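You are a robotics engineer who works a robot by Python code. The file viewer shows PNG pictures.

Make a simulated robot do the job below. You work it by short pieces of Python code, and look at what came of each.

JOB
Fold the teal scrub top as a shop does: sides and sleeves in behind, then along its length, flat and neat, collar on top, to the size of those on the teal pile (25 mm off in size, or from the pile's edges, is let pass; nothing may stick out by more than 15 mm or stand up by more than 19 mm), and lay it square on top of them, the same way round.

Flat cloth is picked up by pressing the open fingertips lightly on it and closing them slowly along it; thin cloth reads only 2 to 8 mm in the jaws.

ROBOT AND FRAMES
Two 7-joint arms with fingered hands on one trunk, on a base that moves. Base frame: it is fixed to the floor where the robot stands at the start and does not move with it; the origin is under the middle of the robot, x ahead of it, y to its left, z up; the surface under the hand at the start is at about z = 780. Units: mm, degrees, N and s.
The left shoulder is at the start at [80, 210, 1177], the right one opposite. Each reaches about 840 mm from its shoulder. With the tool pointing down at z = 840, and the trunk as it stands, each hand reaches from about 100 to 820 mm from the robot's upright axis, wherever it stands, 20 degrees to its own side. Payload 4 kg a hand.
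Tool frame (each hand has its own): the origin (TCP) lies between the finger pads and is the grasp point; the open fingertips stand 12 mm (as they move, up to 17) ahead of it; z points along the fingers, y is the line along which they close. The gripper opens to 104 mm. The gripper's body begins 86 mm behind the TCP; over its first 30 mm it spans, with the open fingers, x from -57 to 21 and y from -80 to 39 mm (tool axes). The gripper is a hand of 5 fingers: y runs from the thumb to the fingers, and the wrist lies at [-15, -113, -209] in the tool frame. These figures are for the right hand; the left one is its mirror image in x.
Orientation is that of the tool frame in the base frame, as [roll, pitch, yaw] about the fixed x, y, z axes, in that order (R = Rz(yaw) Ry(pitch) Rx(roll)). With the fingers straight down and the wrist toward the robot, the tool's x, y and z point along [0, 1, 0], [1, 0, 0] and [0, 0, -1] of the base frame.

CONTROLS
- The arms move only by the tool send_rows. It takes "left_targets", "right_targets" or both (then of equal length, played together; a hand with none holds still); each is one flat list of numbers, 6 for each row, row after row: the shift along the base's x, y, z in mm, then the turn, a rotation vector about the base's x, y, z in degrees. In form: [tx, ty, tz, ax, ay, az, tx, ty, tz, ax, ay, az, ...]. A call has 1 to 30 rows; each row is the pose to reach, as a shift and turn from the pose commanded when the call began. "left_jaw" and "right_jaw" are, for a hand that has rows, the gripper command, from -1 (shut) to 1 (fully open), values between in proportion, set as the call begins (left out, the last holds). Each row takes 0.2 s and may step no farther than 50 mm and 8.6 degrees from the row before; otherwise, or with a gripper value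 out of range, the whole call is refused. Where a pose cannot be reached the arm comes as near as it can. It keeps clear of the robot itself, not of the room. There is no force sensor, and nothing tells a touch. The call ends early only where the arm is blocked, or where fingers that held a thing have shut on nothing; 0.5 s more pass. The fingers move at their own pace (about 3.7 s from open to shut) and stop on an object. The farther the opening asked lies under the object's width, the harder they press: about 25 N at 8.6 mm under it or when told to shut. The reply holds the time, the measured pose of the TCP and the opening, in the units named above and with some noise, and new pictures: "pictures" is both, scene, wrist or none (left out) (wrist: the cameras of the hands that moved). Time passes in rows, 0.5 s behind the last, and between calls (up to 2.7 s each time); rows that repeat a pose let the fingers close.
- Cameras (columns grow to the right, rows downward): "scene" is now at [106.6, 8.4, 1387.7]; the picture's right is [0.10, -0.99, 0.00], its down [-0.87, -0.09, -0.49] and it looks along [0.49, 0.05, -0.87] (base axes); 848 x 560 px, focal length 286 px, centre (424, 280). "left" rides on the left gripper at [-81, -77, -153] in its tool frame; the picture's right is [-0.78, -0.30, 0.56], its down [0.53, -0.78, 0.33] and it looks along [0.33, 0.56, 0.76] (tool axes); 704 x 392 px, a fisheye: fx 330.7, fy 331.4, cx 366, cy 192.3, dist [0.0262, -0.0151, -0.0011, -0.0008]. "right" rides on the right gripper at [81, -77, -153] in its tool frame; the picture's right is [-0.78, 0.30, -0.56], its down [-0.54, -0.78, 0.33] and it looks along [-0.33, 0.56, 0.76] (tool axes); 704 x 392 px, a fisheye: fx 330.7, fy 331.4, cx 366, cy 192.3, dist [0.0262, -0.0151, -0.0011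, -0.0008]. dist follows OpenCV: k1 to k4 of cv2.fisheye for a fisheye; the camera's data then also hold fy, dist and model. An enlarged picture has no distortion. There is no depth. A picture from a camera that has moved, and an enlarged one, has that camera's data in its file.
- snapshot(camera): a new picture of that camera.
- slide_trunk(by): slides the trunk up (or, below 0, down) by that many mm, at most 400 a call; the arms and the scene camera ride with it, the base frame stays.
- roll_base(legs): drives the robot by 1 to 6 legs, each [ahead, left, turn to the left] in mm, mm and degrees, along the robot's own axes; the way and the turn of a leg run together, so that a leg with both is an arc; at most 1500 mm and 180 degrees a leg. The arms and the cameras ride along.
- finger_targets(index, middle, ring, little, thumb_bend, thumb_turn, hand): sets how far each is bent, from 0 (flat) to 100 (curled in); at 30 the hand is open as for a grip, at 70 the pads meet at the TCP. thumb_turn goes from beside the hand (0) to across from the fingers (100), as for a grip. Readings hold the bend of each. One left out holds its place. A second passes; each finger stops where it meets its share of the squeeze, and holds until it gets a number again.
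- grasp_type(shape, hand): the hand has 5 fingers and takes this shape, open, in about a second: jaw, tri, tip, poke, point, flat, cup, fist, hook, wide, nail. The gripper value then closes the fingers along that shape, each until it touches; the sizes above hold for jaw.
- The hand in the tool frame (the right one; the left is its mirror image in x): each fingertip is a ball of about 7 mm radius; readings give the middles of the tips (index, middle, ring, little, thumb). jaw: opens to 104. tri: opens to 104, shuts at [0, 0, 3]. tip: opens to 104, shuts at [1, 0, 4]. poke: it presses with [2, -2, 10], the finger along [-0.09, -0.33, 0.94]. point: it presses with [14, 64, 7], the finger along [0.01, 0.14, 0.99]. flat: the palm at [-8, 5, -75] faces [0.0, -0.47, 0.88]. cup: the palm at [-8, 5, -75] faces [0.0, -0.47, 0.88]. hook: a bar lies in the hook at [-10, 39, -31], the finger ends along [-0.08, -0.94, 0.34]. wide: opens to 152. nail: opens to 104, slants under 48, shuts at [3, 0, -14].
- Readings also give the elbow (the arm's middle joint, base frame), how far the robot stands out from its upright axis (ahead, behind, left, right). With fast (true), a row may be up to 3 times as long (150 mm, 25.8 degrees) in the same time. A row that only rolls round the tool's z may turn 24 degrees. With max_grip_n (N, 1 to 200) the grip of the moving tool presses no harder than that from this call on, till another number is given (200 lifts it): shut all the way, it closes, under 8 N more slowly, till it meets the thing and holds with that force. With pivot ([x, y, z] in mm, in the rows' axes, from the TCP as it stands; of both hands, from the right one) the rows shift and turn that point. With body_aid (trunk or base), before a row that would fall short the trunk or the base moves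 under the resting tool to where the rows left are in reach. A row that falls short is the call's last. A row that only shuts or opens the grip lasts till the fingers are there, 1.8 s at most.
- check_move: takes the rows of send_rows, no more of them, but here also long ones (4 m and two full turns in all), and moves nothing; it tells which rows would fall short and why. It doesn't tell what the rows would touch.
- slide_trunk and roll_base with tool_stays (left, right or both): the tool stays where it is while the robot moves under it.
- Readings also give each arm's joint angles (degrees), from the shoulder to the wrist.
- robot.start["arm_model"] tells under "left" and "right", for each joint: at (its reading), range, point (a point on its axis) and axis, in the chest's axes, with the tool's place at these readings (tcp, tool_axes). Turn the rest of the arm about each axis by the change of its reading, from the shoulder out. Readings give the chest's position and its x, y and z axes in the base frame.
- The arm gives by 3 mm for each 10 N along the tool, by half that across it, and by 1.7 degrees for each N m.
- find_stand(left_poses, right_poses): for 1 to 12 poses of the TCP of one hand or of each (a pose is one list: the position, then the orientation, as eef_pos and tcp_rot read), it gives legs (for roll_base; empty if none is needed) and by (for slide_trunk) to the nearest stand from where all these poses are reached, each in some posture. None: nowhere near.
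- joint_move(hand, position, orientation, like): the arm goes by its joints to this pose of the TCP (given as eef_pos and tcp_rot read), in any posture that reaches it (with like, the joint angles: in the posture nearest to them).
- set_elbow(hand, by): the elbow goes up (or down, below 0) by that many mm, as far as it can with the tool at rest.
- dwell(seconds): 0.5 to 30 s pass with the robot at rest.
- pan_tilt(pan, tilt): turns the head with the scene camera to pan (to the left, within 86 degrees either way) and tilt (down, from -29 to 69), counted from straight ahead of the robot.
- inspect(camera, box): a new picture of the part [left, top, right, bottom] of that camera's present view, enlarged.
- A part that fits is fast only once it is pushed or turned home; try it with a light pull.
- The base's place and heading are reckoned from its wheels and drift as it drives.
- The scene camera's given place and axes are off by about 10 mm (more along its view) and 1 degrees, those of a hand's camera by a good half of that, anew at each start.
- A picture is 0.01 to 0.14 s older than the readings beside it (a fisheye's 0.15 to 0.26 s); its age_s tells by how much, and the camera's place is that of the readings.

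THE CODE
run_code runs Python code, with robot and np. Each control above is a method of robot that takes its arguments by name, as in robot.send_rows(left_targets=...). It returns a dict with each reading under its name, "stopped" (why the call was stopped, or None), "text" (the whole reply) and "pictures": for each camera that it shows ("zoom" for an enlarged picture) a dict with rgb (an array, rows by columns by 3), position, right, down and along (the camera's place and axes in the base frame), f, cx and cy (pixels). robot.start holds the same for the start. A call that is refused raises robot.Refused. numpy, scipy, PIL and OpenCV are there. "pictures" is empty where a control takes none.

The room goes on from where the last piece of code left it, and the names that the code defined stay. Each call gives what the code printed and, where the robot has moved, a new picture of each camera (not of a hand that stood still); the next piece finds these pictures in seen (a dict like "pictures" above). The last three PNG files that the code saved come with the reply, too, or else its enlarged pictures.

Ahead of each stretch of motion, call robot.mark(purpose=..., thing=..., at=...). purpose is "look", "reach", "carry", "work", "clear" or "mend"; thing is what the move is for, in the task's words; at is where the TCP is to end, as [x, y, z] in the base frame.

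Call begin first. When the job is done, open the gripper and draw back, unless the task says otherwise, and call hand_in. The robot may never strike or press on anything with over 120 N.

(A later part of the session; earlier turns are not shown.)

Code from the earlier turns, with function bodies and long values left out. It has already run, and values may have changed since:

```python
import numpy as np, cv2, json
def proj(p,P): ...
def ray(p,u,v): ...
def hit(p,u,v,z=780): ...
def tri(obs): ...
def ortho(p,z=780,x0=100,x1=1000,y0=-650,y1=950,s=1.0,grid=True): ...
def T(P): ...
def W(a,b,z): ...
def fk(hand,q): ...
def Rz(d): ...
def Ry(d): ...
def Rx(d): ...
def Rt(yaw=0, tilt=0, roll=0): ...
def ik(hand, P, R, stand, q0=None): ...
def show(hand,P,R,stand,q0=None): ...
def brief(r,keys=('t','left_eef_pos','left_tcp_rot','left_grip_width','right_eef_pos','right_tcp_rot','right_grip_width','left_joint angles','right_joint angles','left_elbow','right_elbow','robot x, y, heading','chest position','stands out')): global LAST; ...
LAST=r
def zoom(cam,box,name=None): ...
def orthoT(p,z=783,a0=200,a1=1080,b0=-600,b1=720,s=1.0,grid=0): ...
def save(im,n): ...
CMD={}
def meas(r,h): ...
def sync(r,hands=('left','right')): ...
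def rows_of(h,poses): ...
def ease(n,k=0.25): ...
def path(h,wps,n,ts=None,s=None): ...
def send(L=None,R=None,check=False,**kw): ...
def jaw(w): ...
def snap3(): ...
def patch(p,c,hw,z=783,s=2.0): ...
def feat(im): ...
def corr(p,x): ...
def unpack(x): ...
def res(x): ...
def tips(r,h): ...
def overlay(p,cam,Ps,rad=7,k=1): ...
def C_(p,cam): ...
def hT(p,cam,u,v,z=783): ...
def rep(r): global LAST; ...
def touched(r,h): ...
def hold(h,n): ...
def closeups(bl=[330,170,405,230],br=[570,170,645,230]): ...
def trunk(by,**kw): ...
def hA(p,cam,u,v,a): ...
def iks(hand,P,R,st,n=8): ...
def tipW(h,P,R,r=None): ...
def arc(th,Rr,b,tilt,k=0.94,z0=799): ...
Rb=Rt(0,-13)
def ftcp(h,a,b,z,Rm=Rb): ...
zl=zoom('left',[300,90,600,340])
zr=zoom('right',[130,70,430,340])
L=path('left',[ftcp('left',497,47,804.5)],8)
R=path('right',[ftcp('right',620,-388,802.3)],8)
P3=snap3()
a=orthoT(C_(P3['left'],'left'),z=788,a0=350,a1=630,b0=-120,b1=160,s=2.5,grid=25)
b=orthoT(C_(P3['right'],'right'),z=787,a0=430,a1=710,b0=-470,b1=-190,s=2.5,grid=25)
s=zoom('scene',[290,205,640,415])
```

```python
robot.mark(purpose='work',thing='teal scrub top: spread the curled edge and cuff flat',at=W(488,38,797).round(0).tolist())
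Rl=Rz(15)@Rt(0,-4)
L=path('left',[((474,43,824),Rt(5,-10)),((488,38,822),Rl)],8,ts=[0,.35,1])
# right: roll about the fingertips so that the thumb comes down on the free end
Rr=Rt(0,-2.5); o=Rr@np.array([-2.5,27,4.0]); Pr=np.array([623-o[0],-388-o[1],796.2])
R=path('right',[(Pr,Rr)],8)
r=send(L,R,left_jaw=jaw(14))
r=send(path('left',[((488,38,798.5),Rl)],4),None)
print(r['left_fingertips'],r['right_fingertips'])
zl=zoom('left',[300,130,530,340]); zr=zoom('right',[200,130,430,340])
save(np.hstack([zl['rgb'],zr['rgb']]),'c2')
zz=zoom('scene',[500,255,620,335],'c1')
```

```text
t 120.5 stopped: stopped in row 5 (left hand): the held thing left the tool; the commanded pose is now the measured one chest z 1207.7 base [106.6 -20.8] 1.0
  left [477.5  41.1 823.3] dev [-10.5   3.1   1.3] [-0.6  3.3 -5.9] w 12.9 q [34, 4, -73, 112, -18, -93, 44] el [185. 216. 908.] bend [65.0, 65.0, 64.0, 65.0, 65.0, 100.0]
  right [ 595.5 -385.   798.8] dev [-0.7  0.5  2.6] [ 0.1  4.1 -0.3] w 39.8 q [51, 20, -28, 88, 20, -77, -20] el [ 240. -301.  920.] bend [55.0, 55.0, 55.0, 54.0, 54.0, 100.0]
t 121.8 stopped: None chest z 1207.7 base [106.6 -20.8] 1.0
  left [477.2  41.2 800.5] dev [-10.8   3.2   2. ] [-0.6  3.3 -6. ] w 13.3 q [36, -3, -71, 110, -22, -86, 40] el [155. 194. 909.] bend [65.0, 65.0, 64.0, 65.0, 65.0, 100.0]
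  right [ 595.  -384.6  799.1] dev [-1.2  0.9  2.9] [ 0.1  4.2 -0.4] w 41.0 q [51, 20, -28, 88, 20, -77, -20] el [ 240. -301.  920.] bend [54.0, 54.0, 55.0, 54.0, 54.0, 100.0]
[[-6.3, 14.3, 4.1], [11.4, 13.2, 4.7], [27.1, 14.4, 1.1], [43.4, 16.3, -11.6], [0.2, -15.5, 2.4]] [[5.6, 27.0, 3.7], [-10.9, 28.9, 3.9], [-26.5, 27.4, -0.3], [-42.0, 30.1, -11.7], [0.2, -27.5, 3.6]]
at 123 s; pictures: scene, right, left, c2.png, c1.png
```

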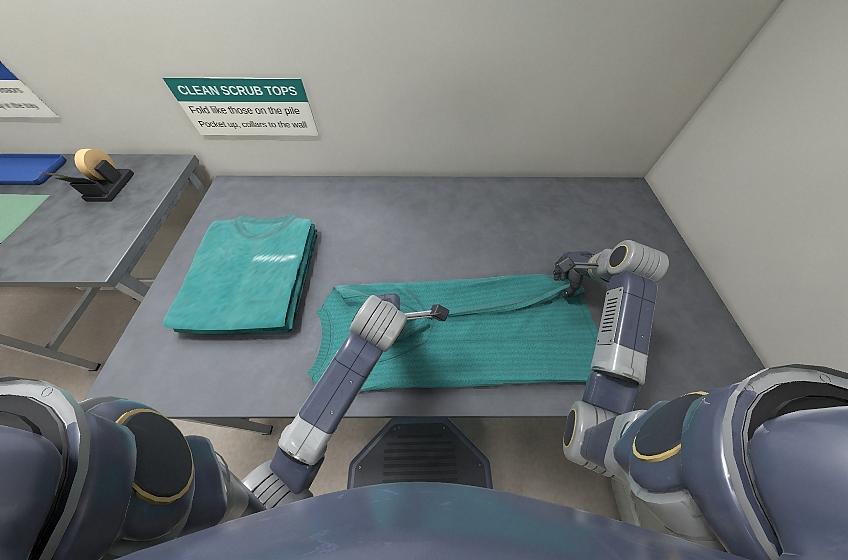

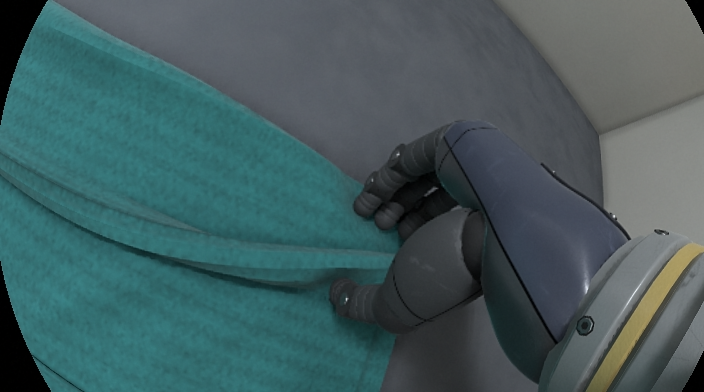

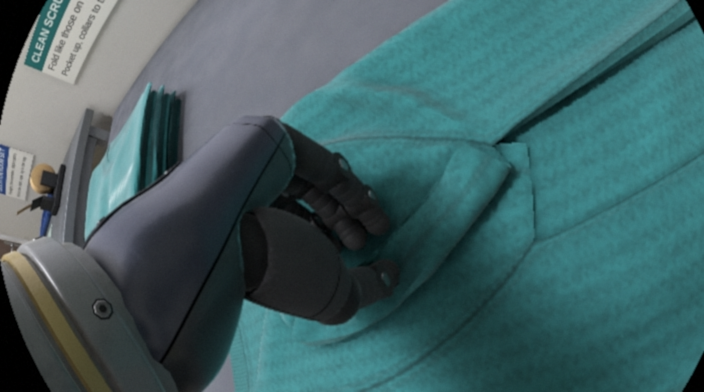

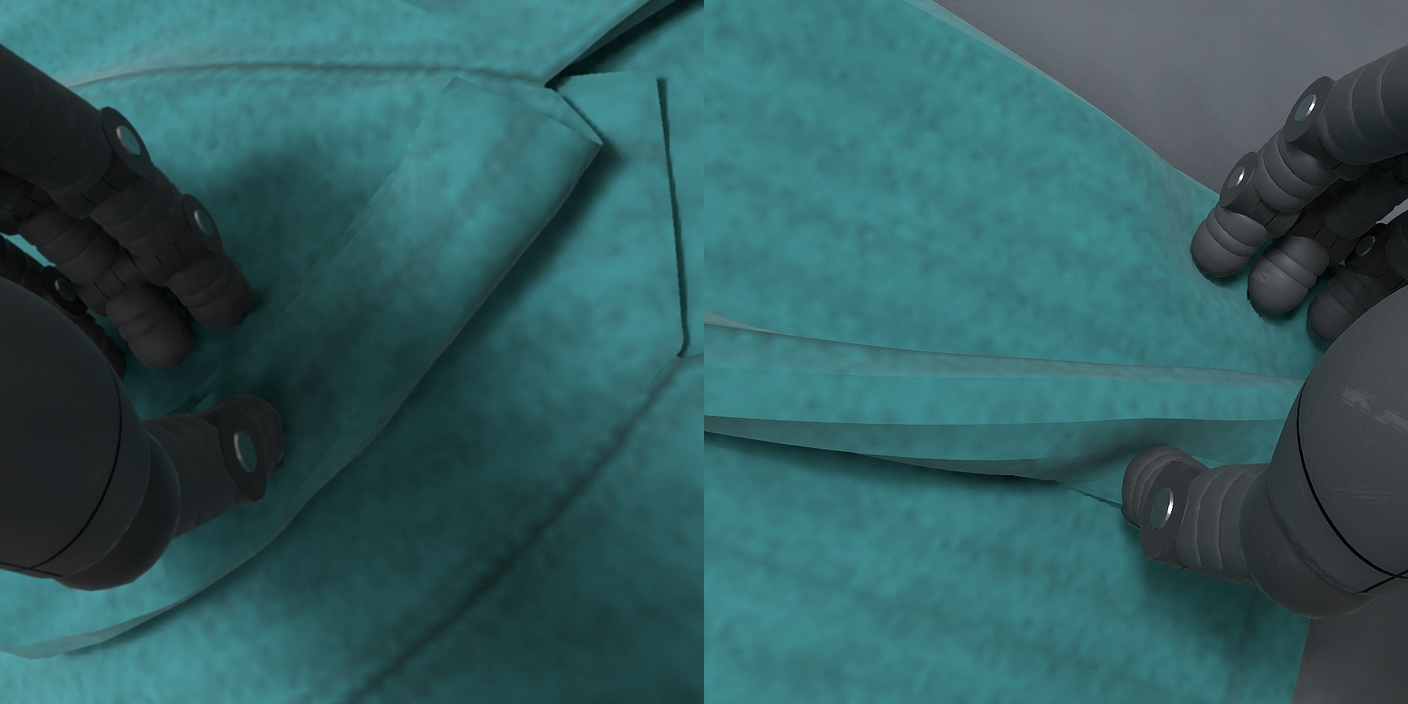

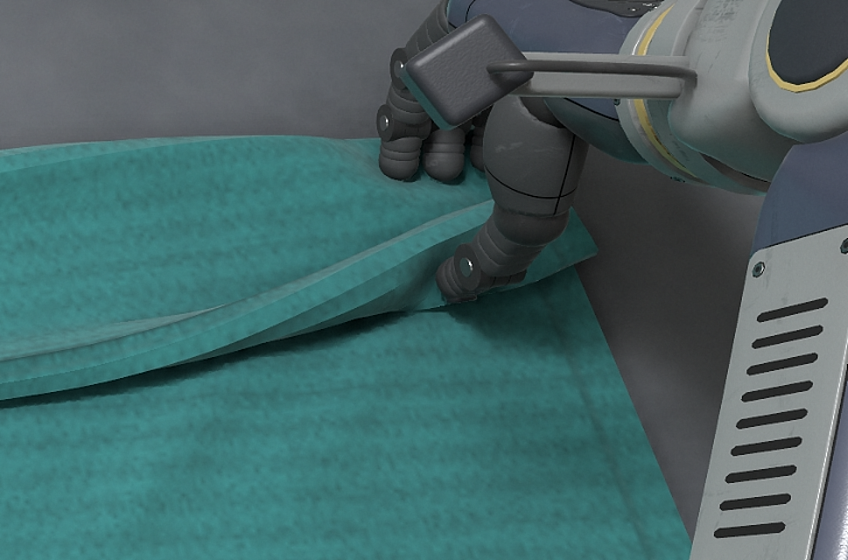

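```python
def send(L=None,R=None,check=False,**kw):
    a={}
    if L is not None: a['left_targets']=rows_of('left',L)
    if R is not None: a['right_targets']=rows_of('right',R)
    if check:
        r=robot.check_move(**a); print(r['text'].split('\n')[0]); return r
    r=robot.send_rows(**a,**kw)
    if L is not None: CMD['left']=(np.array(L[-1][0],float),L[-1][1])
    if R is not None: CMD['right']=(np.array(R[-1][0],float),R[-1][1])
    if r.get('stopped'): sync(r)
    rep(r); return r
CMD['left']=(np.array([477.5,41.1,799.8]),meas(LAST,'left')[1]); CMD['right']=(np.array([595.5,-385,798.8]),meas(LAST,'right')[1])
Rl=Rz(9)@Rt(0,-4.5)
r=send(path('left',[((477.5,41.1,798.3),Rl)],2),path('right',[((595.7,-385,796.3),Rt(0,-3))],2))
r=robot.finger_targets(thumb_bend=30,hand='right'); rep(r)
r=robot.finger_targets(thumb_bend=28,hand='left'); rep(r)
print(r['left_fingertips'],r['right_fingertips'])
zl=zoom('left',[300,130,560,380]); zr=zoom('right',[170,130,430,380])
save(np.hstack([zl['rgb'],zr['rgb']]),'c2')
s=zoom('scene',[290,205,640,415],'c1')
```

```text
t 123.8 stopped: None chest z 1207.7 base [106.6 -20.8] 1.0
  left [476.9  41.2 799.1] dev [-0.6  0.1  0.8] [-0.3  0.2 -0. ] w 13.7 q [35, -9, -67, 110, -28, -80, 36] el [130. 175. 913.] bend [65.0, 65.0, 64.0, 65.0, 65.0, 100.0]
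  right [ 595.1 -385.5  796.9] dev [-0.6 -0.5  0.6] [-0.1 -0.2  0.1] w 39.4 q [53, 17, -27, 90, 22, -73, -24] el [ 229. -289.  916.] bend [55.0, 55.0, 55.0, 54.0, 54.0, 100.0]
t 125.6 stopped: None chest z 1207.7 base [106.7 -20.9] 1.0
  left [476.8  41.2 799.2] dev [-0.7  0.1  0.9] [-0.3  0.2 -0. ] w 12.1 q [35, -9, -67, 110, -28, -80, 36] el [130. 175. 913.] bend [65.0, 65.0, 64.0, 65.0, 66.0, 100.0]
  right [ 595.8 -385.   796.7] dev [ 0.1 -0.   0.4] [ 0.  -0.1  0.1] w 71.0 q [53, 17, -28, 90, 21, -73, -24] el [ 229. -289.  916.] bend [55.0, 55.0, 55.0, 54.0, 34.0, 100.0]
t 126.5 stopped: None chest z 1207.7 base [106.7 -20.9] 1.0
  left [476.8  41.3 799. ] dev [-0.7  0.2  0.7] [-0.2  0.2 -0. ] w 57.3 q [35, -9, -67, 110, -28, -80, 36] el [130. 175. 913.] bend [65.0, 65.0, 64.0, 65.0, 35.0, 100.0]
  right [ 595.7 -385.   796.7] dev [-0.   0.   0.4] [ 0.  -0.1  0.1] w 71.0 q [53, 17, -27, 90, 21, -73, -24] el [ 229. -289.  916.] bend [55.0, 55.0, 55.0, 54.0, 34.0, 100.0]
[[-6.5, 13.4, 4.1], [11.6, 13.9, 3.7], [27.1, 14.4, 1.1], [43.4, 16.3, -11.6], [7.0, -56.8, -0.2]] [[5.8, 26.5, 4.1], [-11.7, 26.9, 4.4], [-26.5, 27.4, -0.3], [-42.0, 30.1, -11.7], [-5.0, -58.5, 0.3]]
at 127 s; pictures: scene, right, left, c2.png, c1.png
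```

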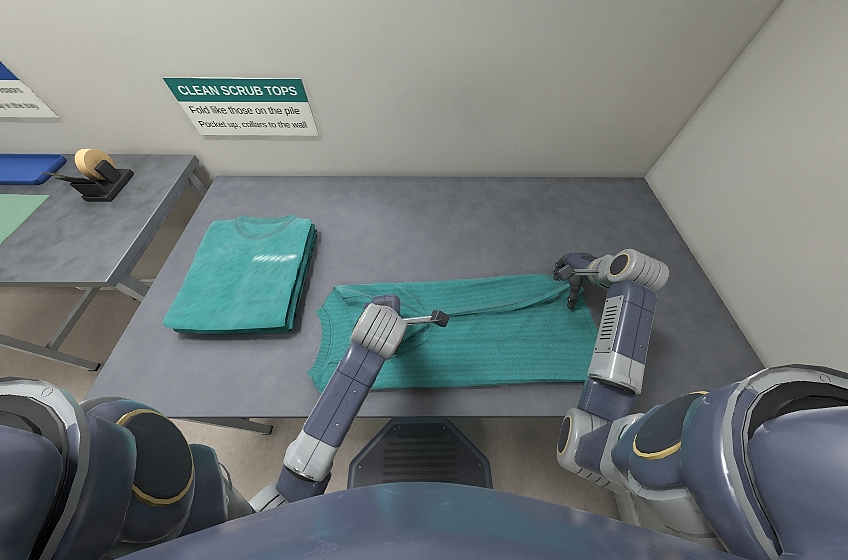

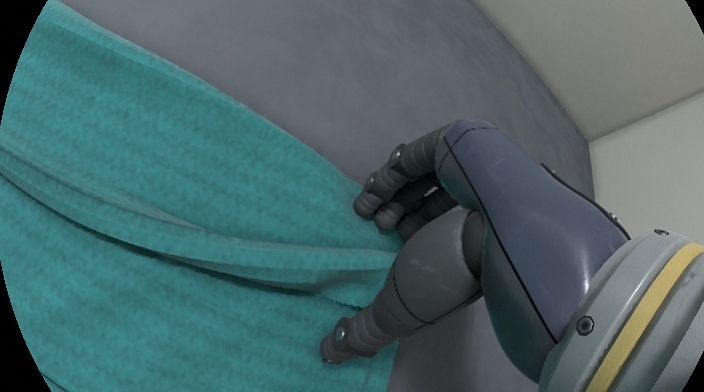

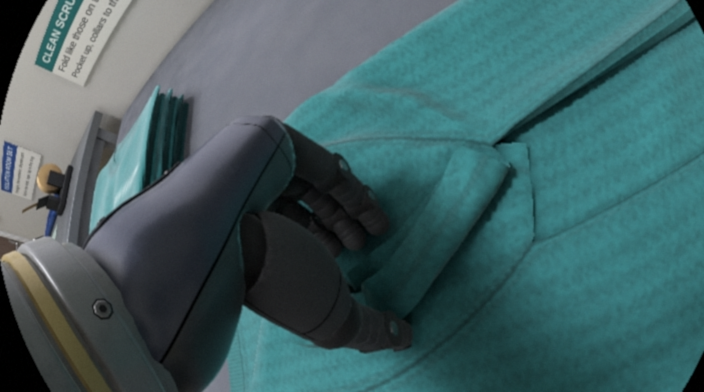

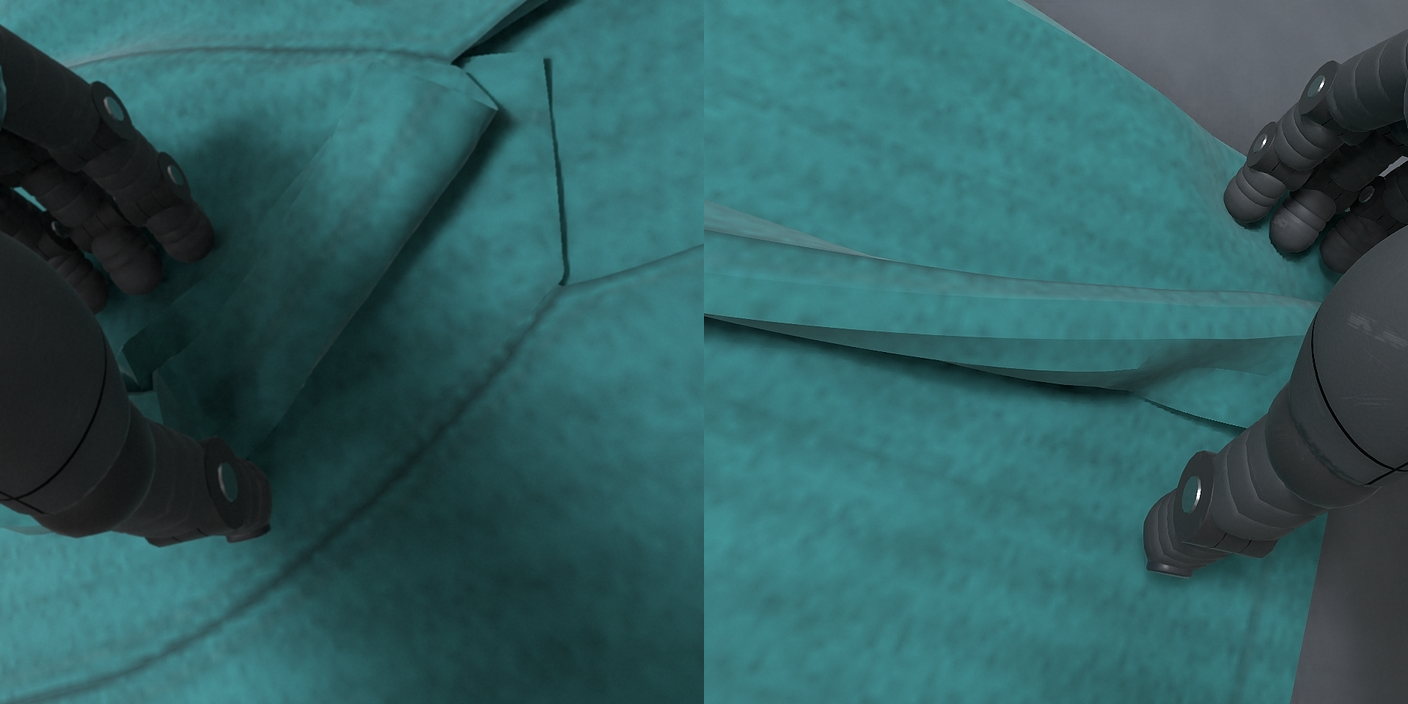

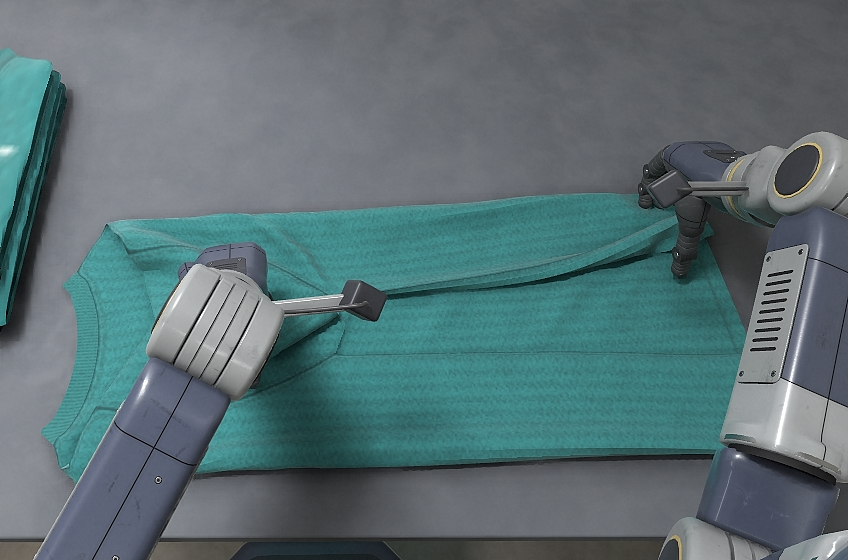

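```python
def go(Lw=None,Rw=None,n=6,**kw):
    L=path('left',Lw,n) if Lw else None; R=path('right',Rw,n) if Rw else None
    r=send(L,R,**kw)
    if r.get('stopped') and 'left the tool' in str(r['stopped']):
        L=path('left',Lw[-1:],3) if Lw else None; R=path('right',Rw[-1:],3) if Rw else None
        r=send(L,R)
    return r
Rl=Rz(12)@Rt(0,-6)
r=go([((476,41,818),Rl)],[((596,-392,816),Rt())],3)
r=go([((472,42,818),Rl)],[((597,-402,814),Rt())],6,left_jaw=jaw(15),right_jaw=jaw(36))
P3=snap3()
a=orthoT(C_(P3['left'],'left'),z=788,a0=380,a1=580,b0=-70,b1=130,s=3.5,grid=25)
b=orthoT(C_(P3['right'],'right'),z=785,a0=490,a1=690,b0=-470,b1=-270,s=3.5,grid=25)
save(np.hstack([a,b]),'o1')
print(LAST['left_fingertips'],LAST['right_fingertips'])
zz=zoom('scene',[500,255,620,335],'c1')
```

```text
t 127.6 stopped: None chest z 1207.7 base [106.7 -20.9] 1.0
  left [476.5  41.2 818.1] dev [0.5 0.2 0.1] [ 0.2 -0.1  0.1] w 61.2 q [35, 0, -75, 112, -23, -91, 46] el [171. 206. 908.] bend [64.0, 64.0, 64.0, 65.0, 35.0, 100.0]
  right [ 596.1 -391.9  815.5] dev [ 0.1  0.1 -0.5] [0.1 0.  0.2] w 71.4 q [54, 17, -26, 93, 24, -74, -25] el [ 227. -290.  916.] bend [54.0, 54.0, 55.0, 54.0, 34.0, 100.0]
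t 130.1 stopped: None chest z 1207.7 base [106.7 -20.9] 1.0
  left [472.7  41.9 817.8] dev [ 0.7 -0.1 -0.2] [ 0.2 -0.1  0.1] w 15.2 q [36, -2, -74, 112, -25, -90, 44] el [160. 198. 908.] bend [64.0, 64.0, 64.0, 64.0, 64.0, 100.0]
  right [ 596.8 -401.7  813.5] dev [-0.2  0.3 -0.5] [0.2 0.  0.1] w 36.3 q [54, 18, -26, 91, 24, -74, -27] el [ 229. -294.  917.] bend [56.0, 57.0, 56.0, 56.0, 56.0, 100.0]
[[-5.4, 15.5, 3.5], [11.6, 15.0, 3.5], [27.1, 14.4, 1.1], [42.9, 17.4, -12.2], [0.0, -14.7, 2.7]] [[5.7, 25.3, 3.4], [-10.8, 24.7, 3.9], [-26.7, 26.2, -0.5], [-41.7, 27.4, -12.5], [-0.4, -25.0, 3.1]]
at 130 s; pictures: scene, right, left, o1.png, c1.png
```

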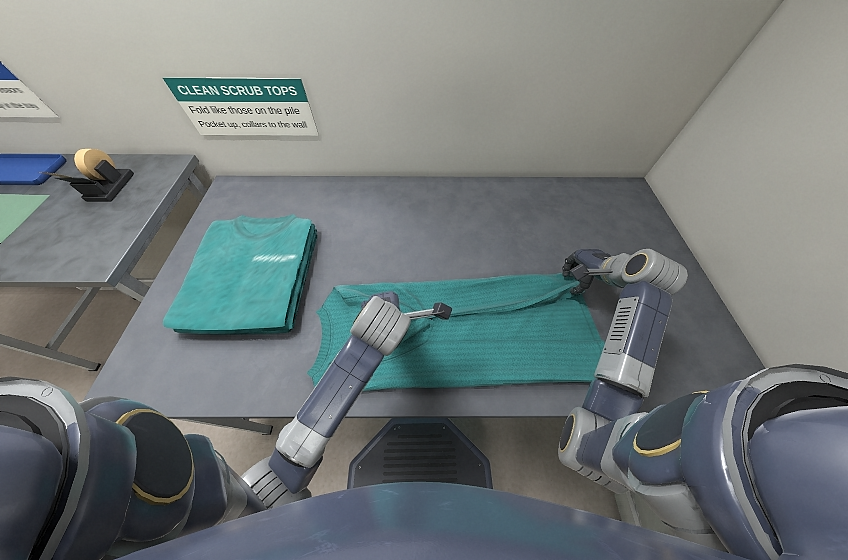

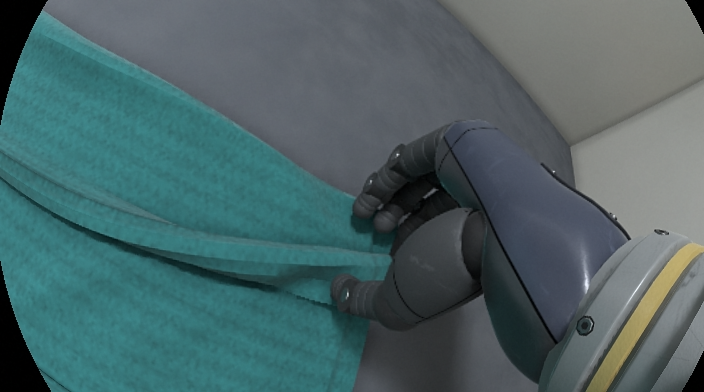

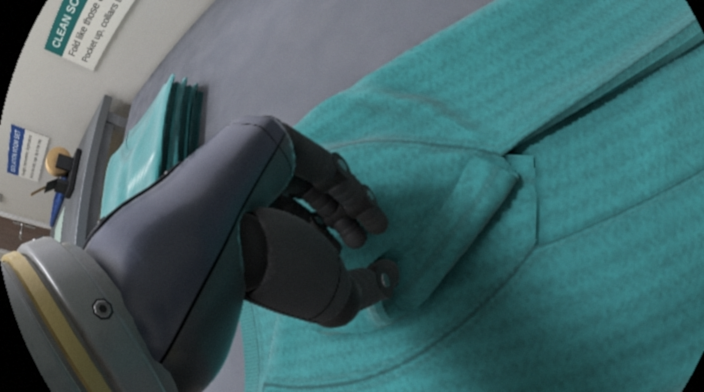

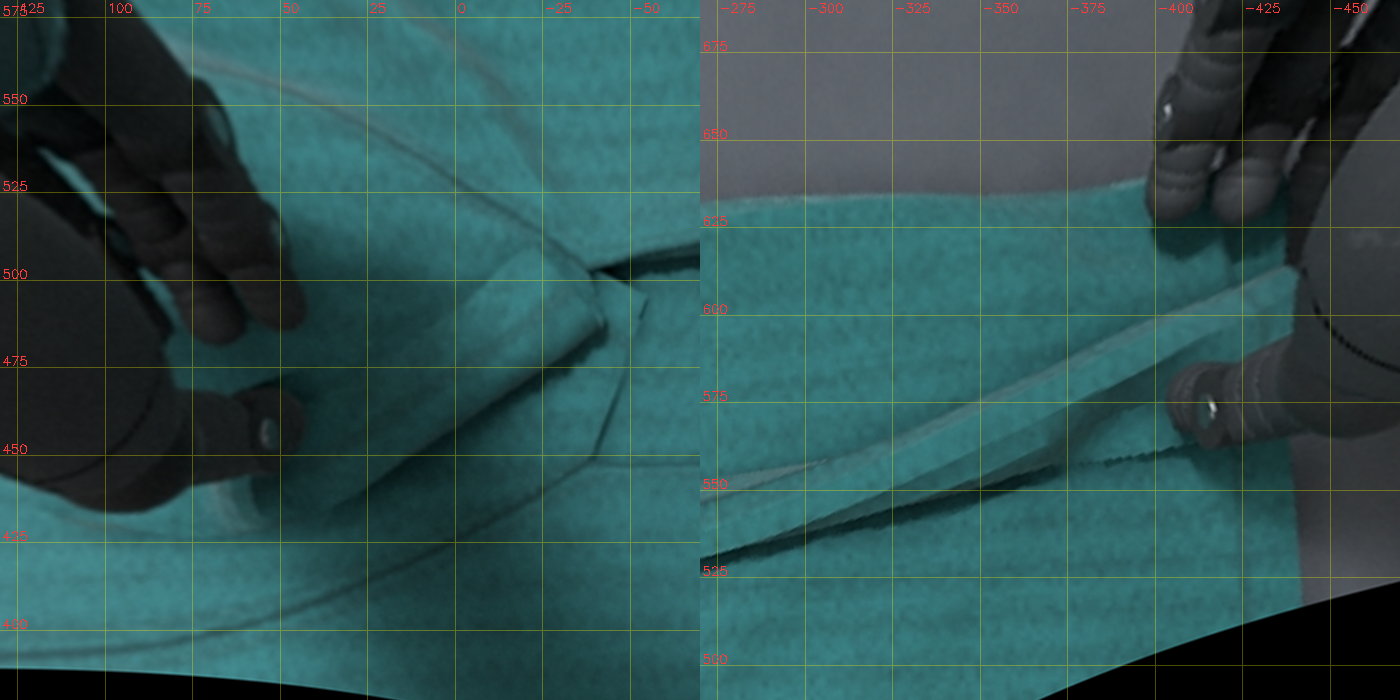

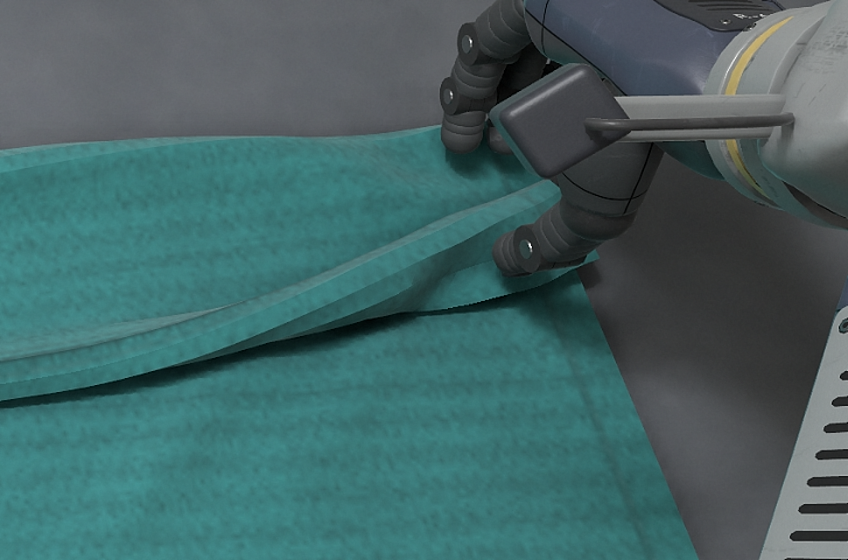

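```python
r=go([((472,42,812),Rl)],[((605,-402,815),Rt(0,-5))],3,right_jaw=jaw(20))
r=go([((472,42,797.5),Rl)],[((605,-402,795.5),Rt(0,-5))],4)
n=12; ss=np.clip((np.arange(1,n+1)-0.5)/10.5,0,1)
dl=Rz(12)@np.array([-1.,0,0])
L=[(np.array([472,42,797.5])+31*s*dl+[0,0,-1.3*s],Rz(12)@Rt(0,-6+5.5*s)) for s in ss]
R=[(np.array([605-29*s,-402,795.5-1.2*s]),Rt(0,-5+4.7*s)) for s in ss]
r=send(L,R,left_jaw=jaw(77),right_jaw=jaw(78))
zl=zoom('left',[300,130,560,380]); zr=zoom('right',[170,130,430,380])
save(np.hstack([zl['rgb'],zr['rgb']]),'c2')
s=zoom('scene',[290,205,640,415],'c1')
```

```text
t 131.2 stopped: None chest z 1207.7 base [106.7 -20.9] 1.0
  left [472.1  41.5 811.7] dev [ 0.1 -0.5 -0.3] [ 0.2 -0.1  0.1] w 15.2 q [36, -4, -72, 112, -26, -88, 43] el [152. 191. 909.] bend [64.0, 64.0, 64.0, 64.0, 64.0, 100.0]
  right [ 605.5 -402.2  814.5] dev [ 0.5 -0.2 -0.5] [ 0.  -0.2  0.2] w 20.3 q [52, 23, -26, 87, 23, -78, -22] el [ 249. -312.  925.] bend [64.0, 63.0, 65.0, 64.0, 62.0, 100.0]
t 132.5 stopped: None chest z 1207.9 base [106.7 -20.9] 1.0
  left [472.1  42.4 798.9] dev [0.1 0.4 1.4] [ 0.2 -0.2 -0. ] w 15.6 q [37, -8, -71, 110, -29, -83, 40] el [133. 175. 912.] bend [64.0, 65.0, 64.0, 64.0, 64.0, 100.0]
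  right [ 605.4 -402.   796. ] dev [0.4 0.  0.5] [-0.1 -0.5  0.2] w 20.7 q [52, 22, -26, 85, 23, -74, -24] el [ 244. -306.  922.] bend [63.0, 63.0, 62.0, 62.0, 62.0, 100.0]
t 135.4 stopped: None chest z 1207.8 base [106.6 -20.8] 1.0
  left [442.5  35.8 797.6] dev [0.8 0.3 1.4] [ 0.2 -0.3  0.1] w 74.5 q [26, -23, -59, 113, -43, -71, 40] el [ 62. 149. 936.] bend [40.0, 41.0, 41.0, 42.0, 42.0, 99.0]
  right [ 576.9 -401.6  795.2] dev [0.9 0.4 0.9] [-0.3 -0.2  0.2] w 78.8 q [56, 13, -25, 92, 24, -72, -31] el [ 214. -275.  912.] bend [40.0, 41.0, 40.0, 40.0, 40.0, 99.0]
at 135 s; pictures: scene, right, left, c2.png, c1.png
```

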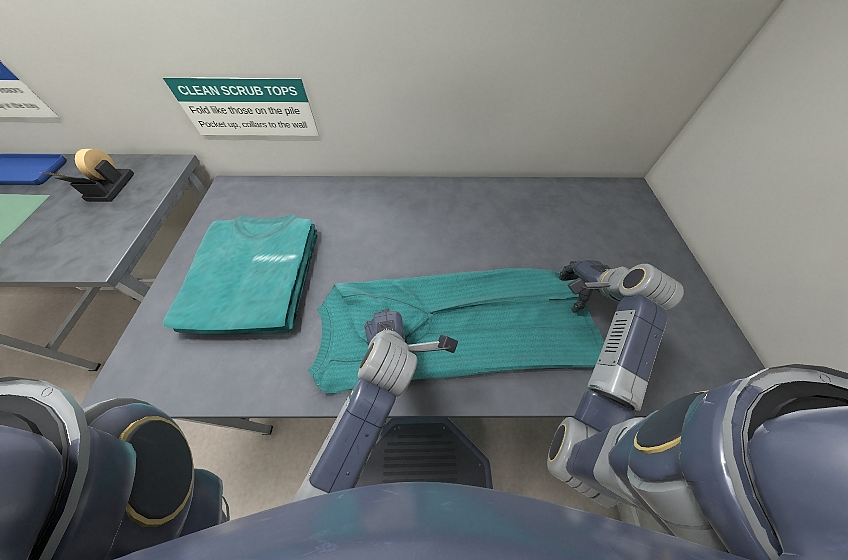

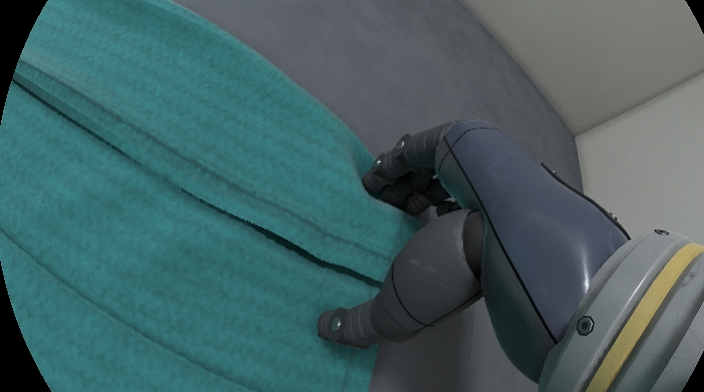

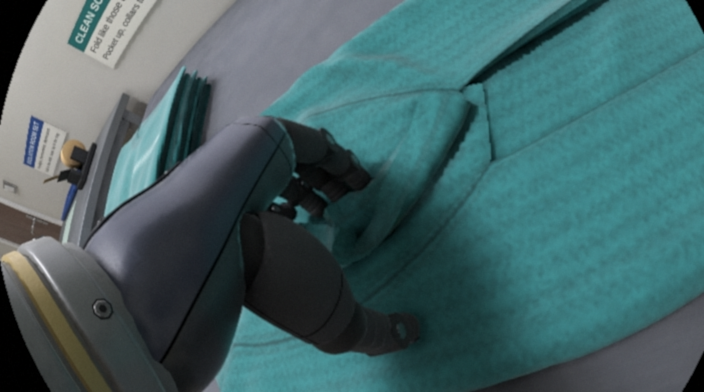

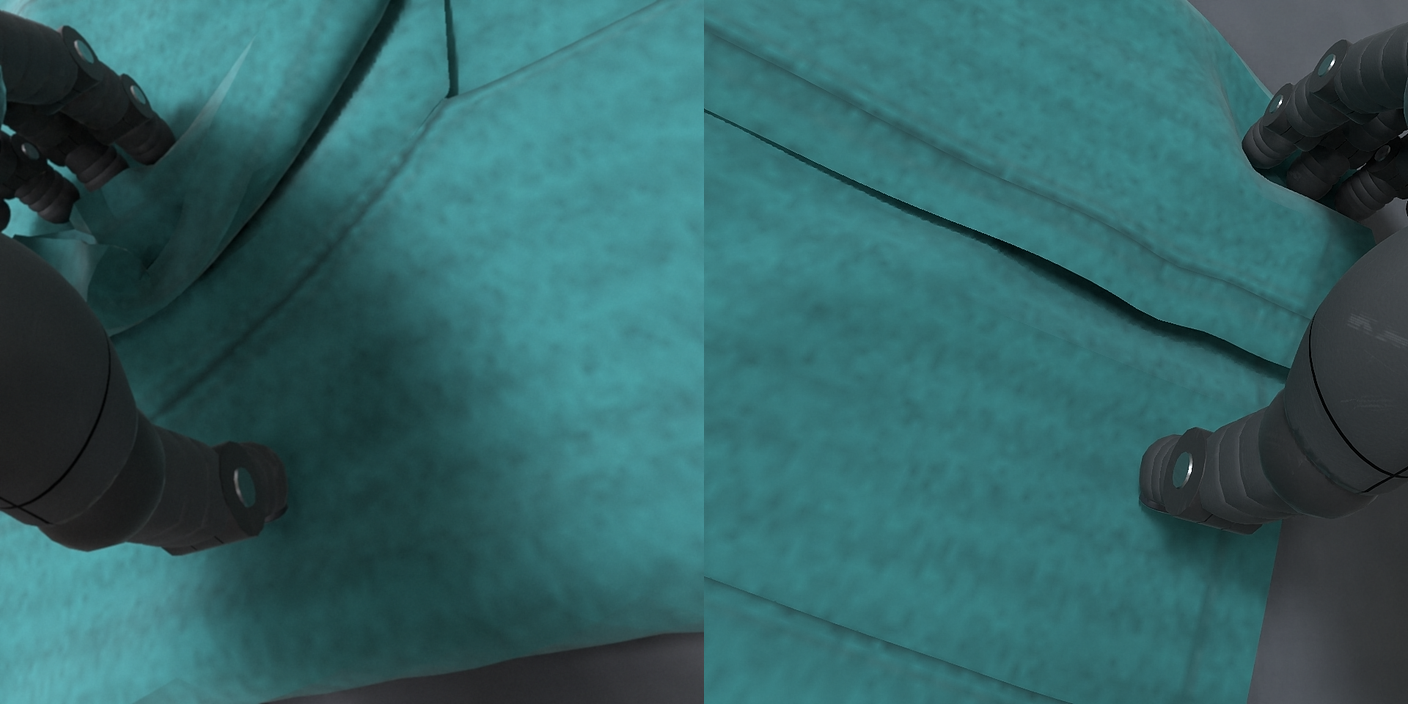

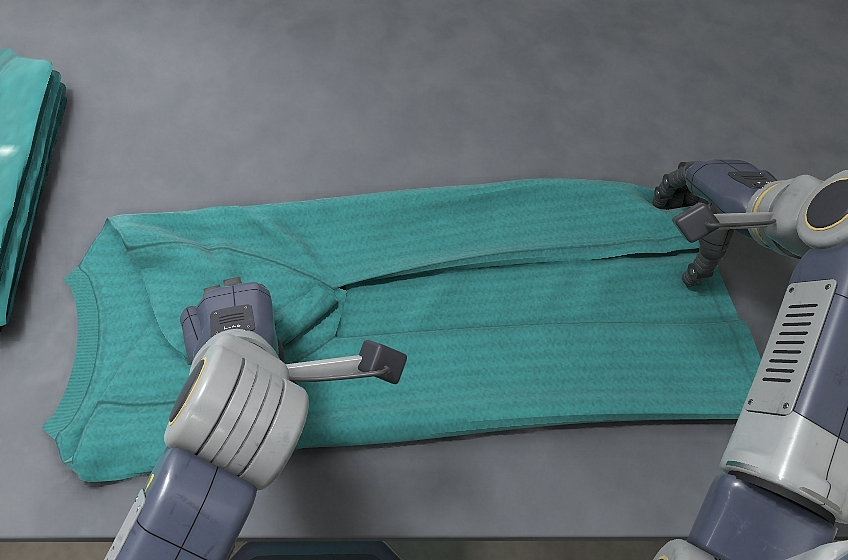

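```python
def about_fingers(h,Rn,shift):
    P,Rm=CMD[h]; t=(np.array(LAST[h+'_fingertips'][0])+np.array(LAST[h+'_fingertips'][1]))/2
    return (P+Rm@t-Rn@t+np.array(shift,float),Rn)
l1=about_fingers('left',Rz(12)@Rt(0,-8),[0,0,1]); r1=about_fingers('right',Rt(0,-8),[0,0,1])
l2=(l1[0]+[12,2,0],l1[1]); r2=(r1[0]+[20,0,0],r1[1])
r=send(path('left',[l1,l2],7,ts=[0,.35,1]),path('right',[r1,r2],7,ts=[0,.35,1]))
robot.mark(purpose='clear',thing='teal scrub top',at=W(470,170,890).round(0).tolist())
r=go([(l2[0]+[0,0,30],l2[1]),((480,150,885),Rt(0,-4))],[(r2[0]+[0,0,30],r2[1]),((625,-440,880),Rt(0,-4))],8)
s=zoom('scene',[290,205,640,415],'c1');save(orthoT(C_(s,'scene'),z=785,a0=280,a1=700,b0=-480,b1=260,s=2,grid=50),'o2')
zl=zoom('left',[340,110,620,340]); zr=zoom('right',[130,130,410,380])
save(np.hstack([zl['rgb'],zr['rgb']]),'c2')
```

```text
t 137.3 stopped: None chest z 1207.8 base [106.6 -20.8] 1.0
  left [454.   37.7 803.8] dev [-0.6 -0.1  0.7] [ 0.  -0.   0.1] w 73.7 q [38, -11, -72, 112, -30, -86, 38] el [122. 166. 915.] bend [41.0, 41.0, 41.0, 42.0, 42.0, 99.0]
  right [ 597.1 -402.3  801.4] dev [ 0.2 -0.3  0.1] [-0.  -0.5 -0.1] w 76.8 q [51, 23, -26, 85, 21, -78, -22] el [ 249. -310.  924.] bend [40.0, 40.0, 40.0, 40.0, 40.0, 99.0]
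t 139.6 stopped: None chest z 1207.7 base [106.6 -20.8] 1.0
  left [479.9 149.8 885.2] dev [-0.1 -0.2  0.2] [0.2 0.  0. ] w 74.5 q [52, -5, -58, 129, -7, -93, 2] el [148. 172. 910.] bend [41.0, 40.0, 41.0, 42.0, 42.0, 99.0]
  right [ 625.2 -440.4  879.3] dev [ 0.2 -0.4 -0.7] [-0.3 -0.1 -0.1] w 77.2 q [51, 34, -23, 85, 27, -85, -22] el [ 284. -350.  949.] bend [40.0, 40.0, 40.0, 40.0, 40.0, 99.0]
at 140 s; pictures: scene, right, left, c1.png, o2.png, c2.png
```

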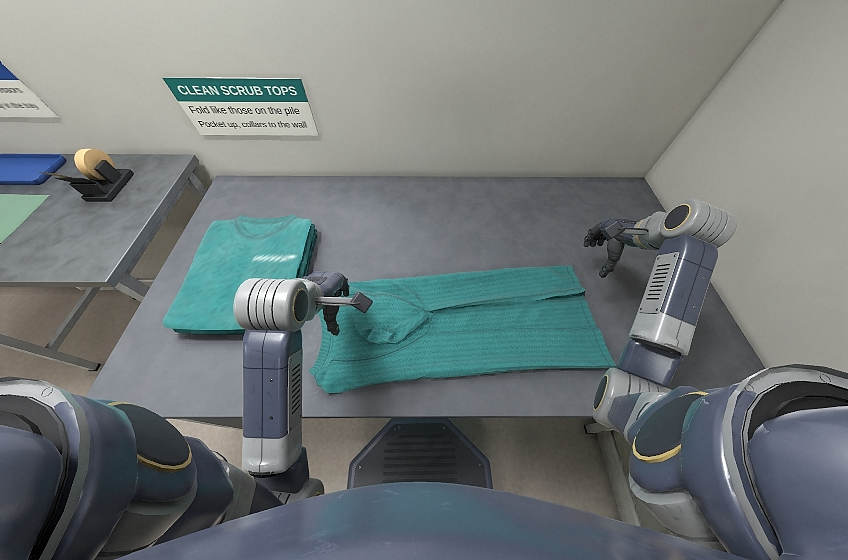

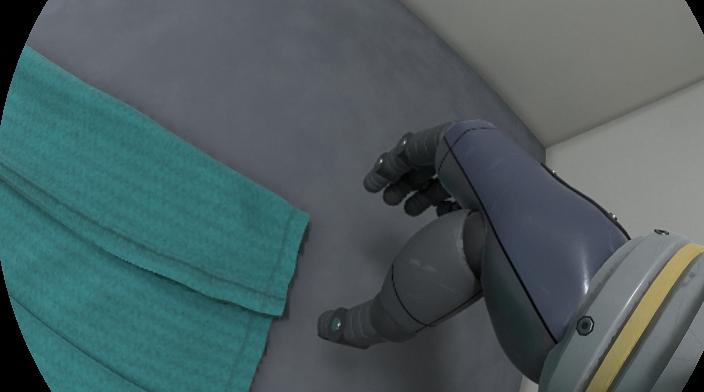

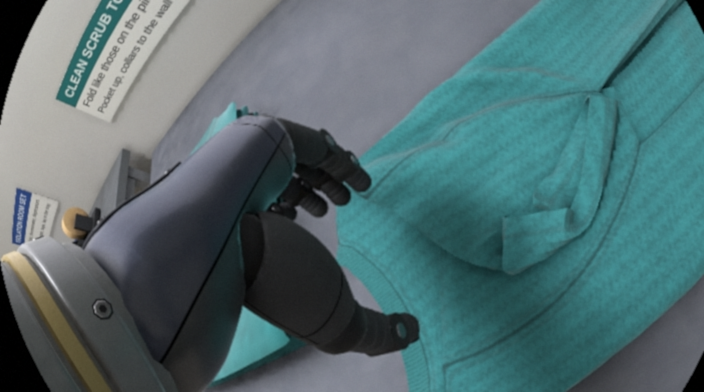

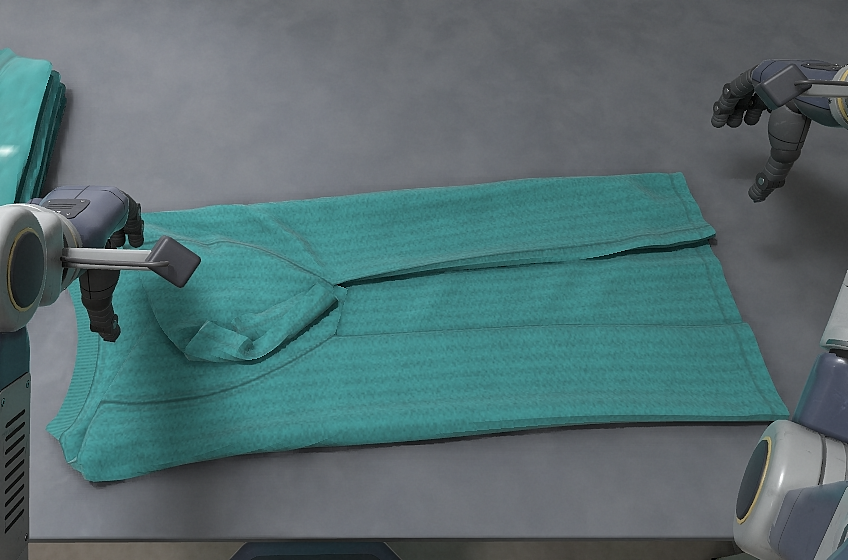

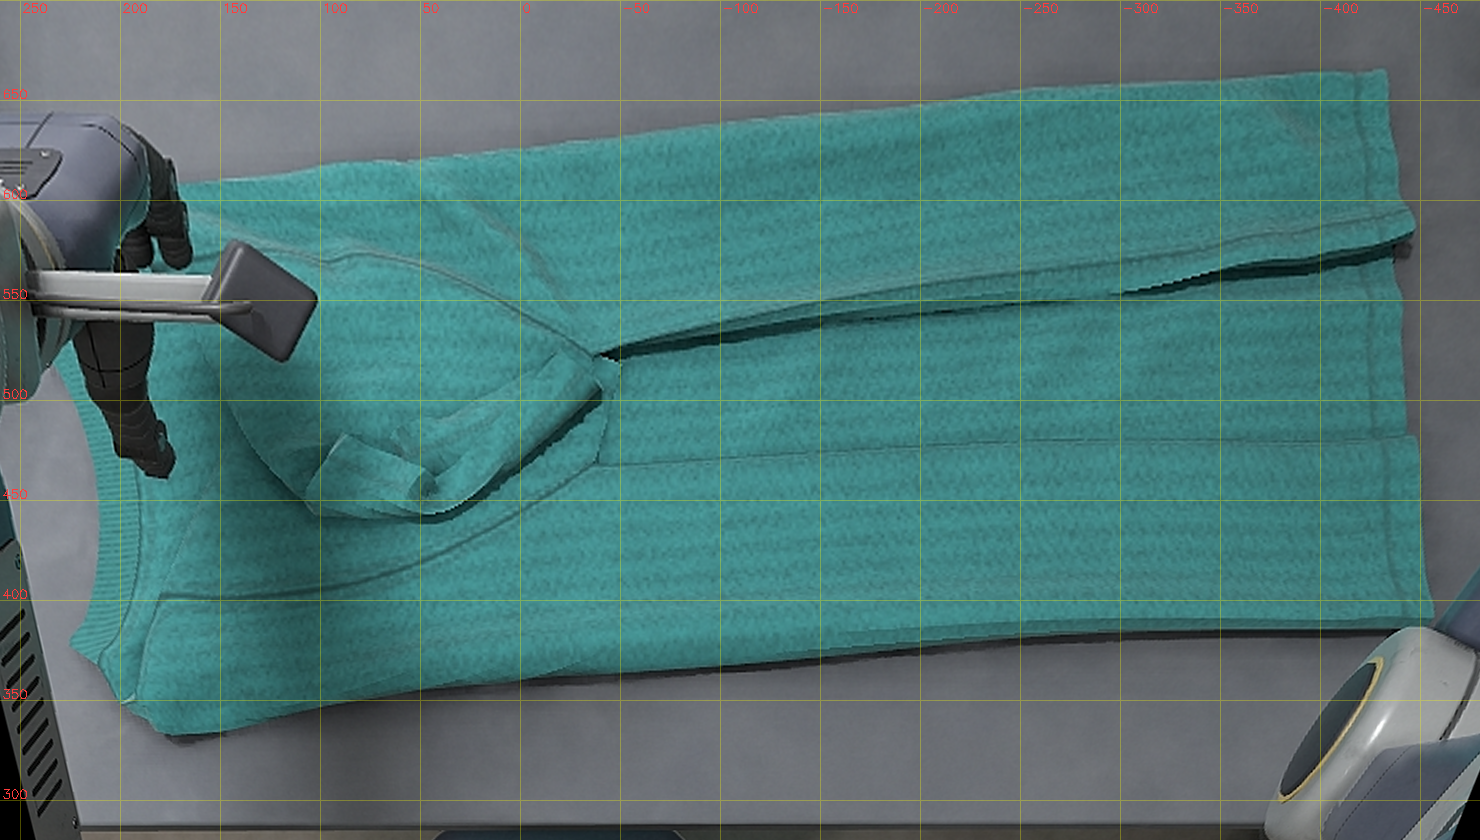

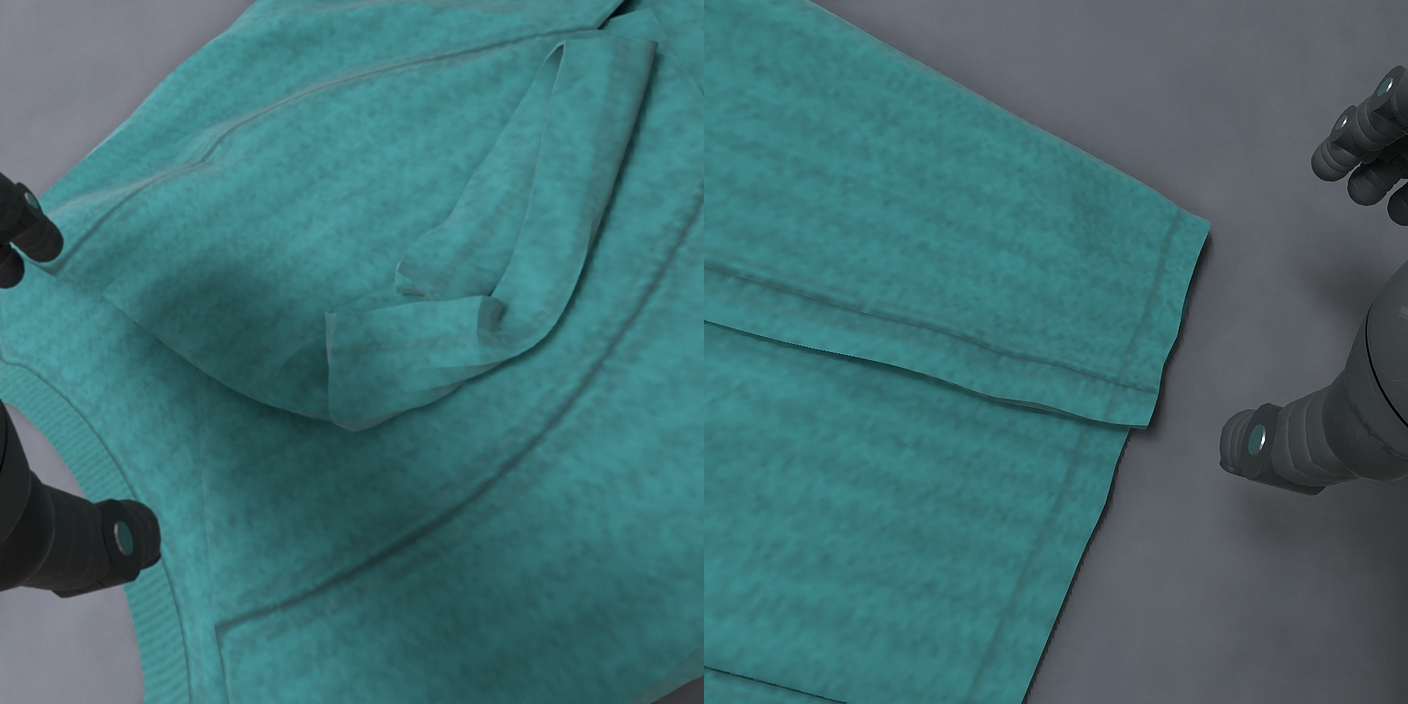

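```python
zs=zoom('scene',[358,295,442,351]); zl2=zoom('left',[480,70,660,290])
def sweep(pa,ca,pb,cb,a0,a1,b0,b1,zs_,s=3.0,win=15):
    qa,qb=C_(pa,ca),C_(pb,cb); best=None; sc=[]
    for z in zs_:
        ia=orthoT(qa,z,a0,a1,b0,b1,s)[...,1].astype(np.float32); ib=orthoT(qb,z,a0,a1,b0,b1,s)[...,1].astype(np.float32)
        f=lambda i:(cv2.GaussianBlur(np.log(i+5),(0,0),1.5)-cv2.GaussianBlur(np.log(i+5),(0,0),6))
        ia,ib=f(ia),f(ib); bl=lambda x:cv2.GaussianBlur(x,(0,0),win)
        sc.append(bl(ia*ib)/np.sqrt(bl(ia*ia)*bl(ib*ib)+1e-12))
    sc=np.array(sc); return np.array(zs_)[sc.argmax(0)],sc.max(0)
save(np.hstack([orthoT(C_(zs,'scene'),786,390,560,-60,130,4,25),orthoT(C_(zl2,'left'),786,390,560,-60,130,4,25)]),'o1')
save(zs['rgb'],'c1')
```

```text
at 140 s; pictures: o1.png, c1.png
```

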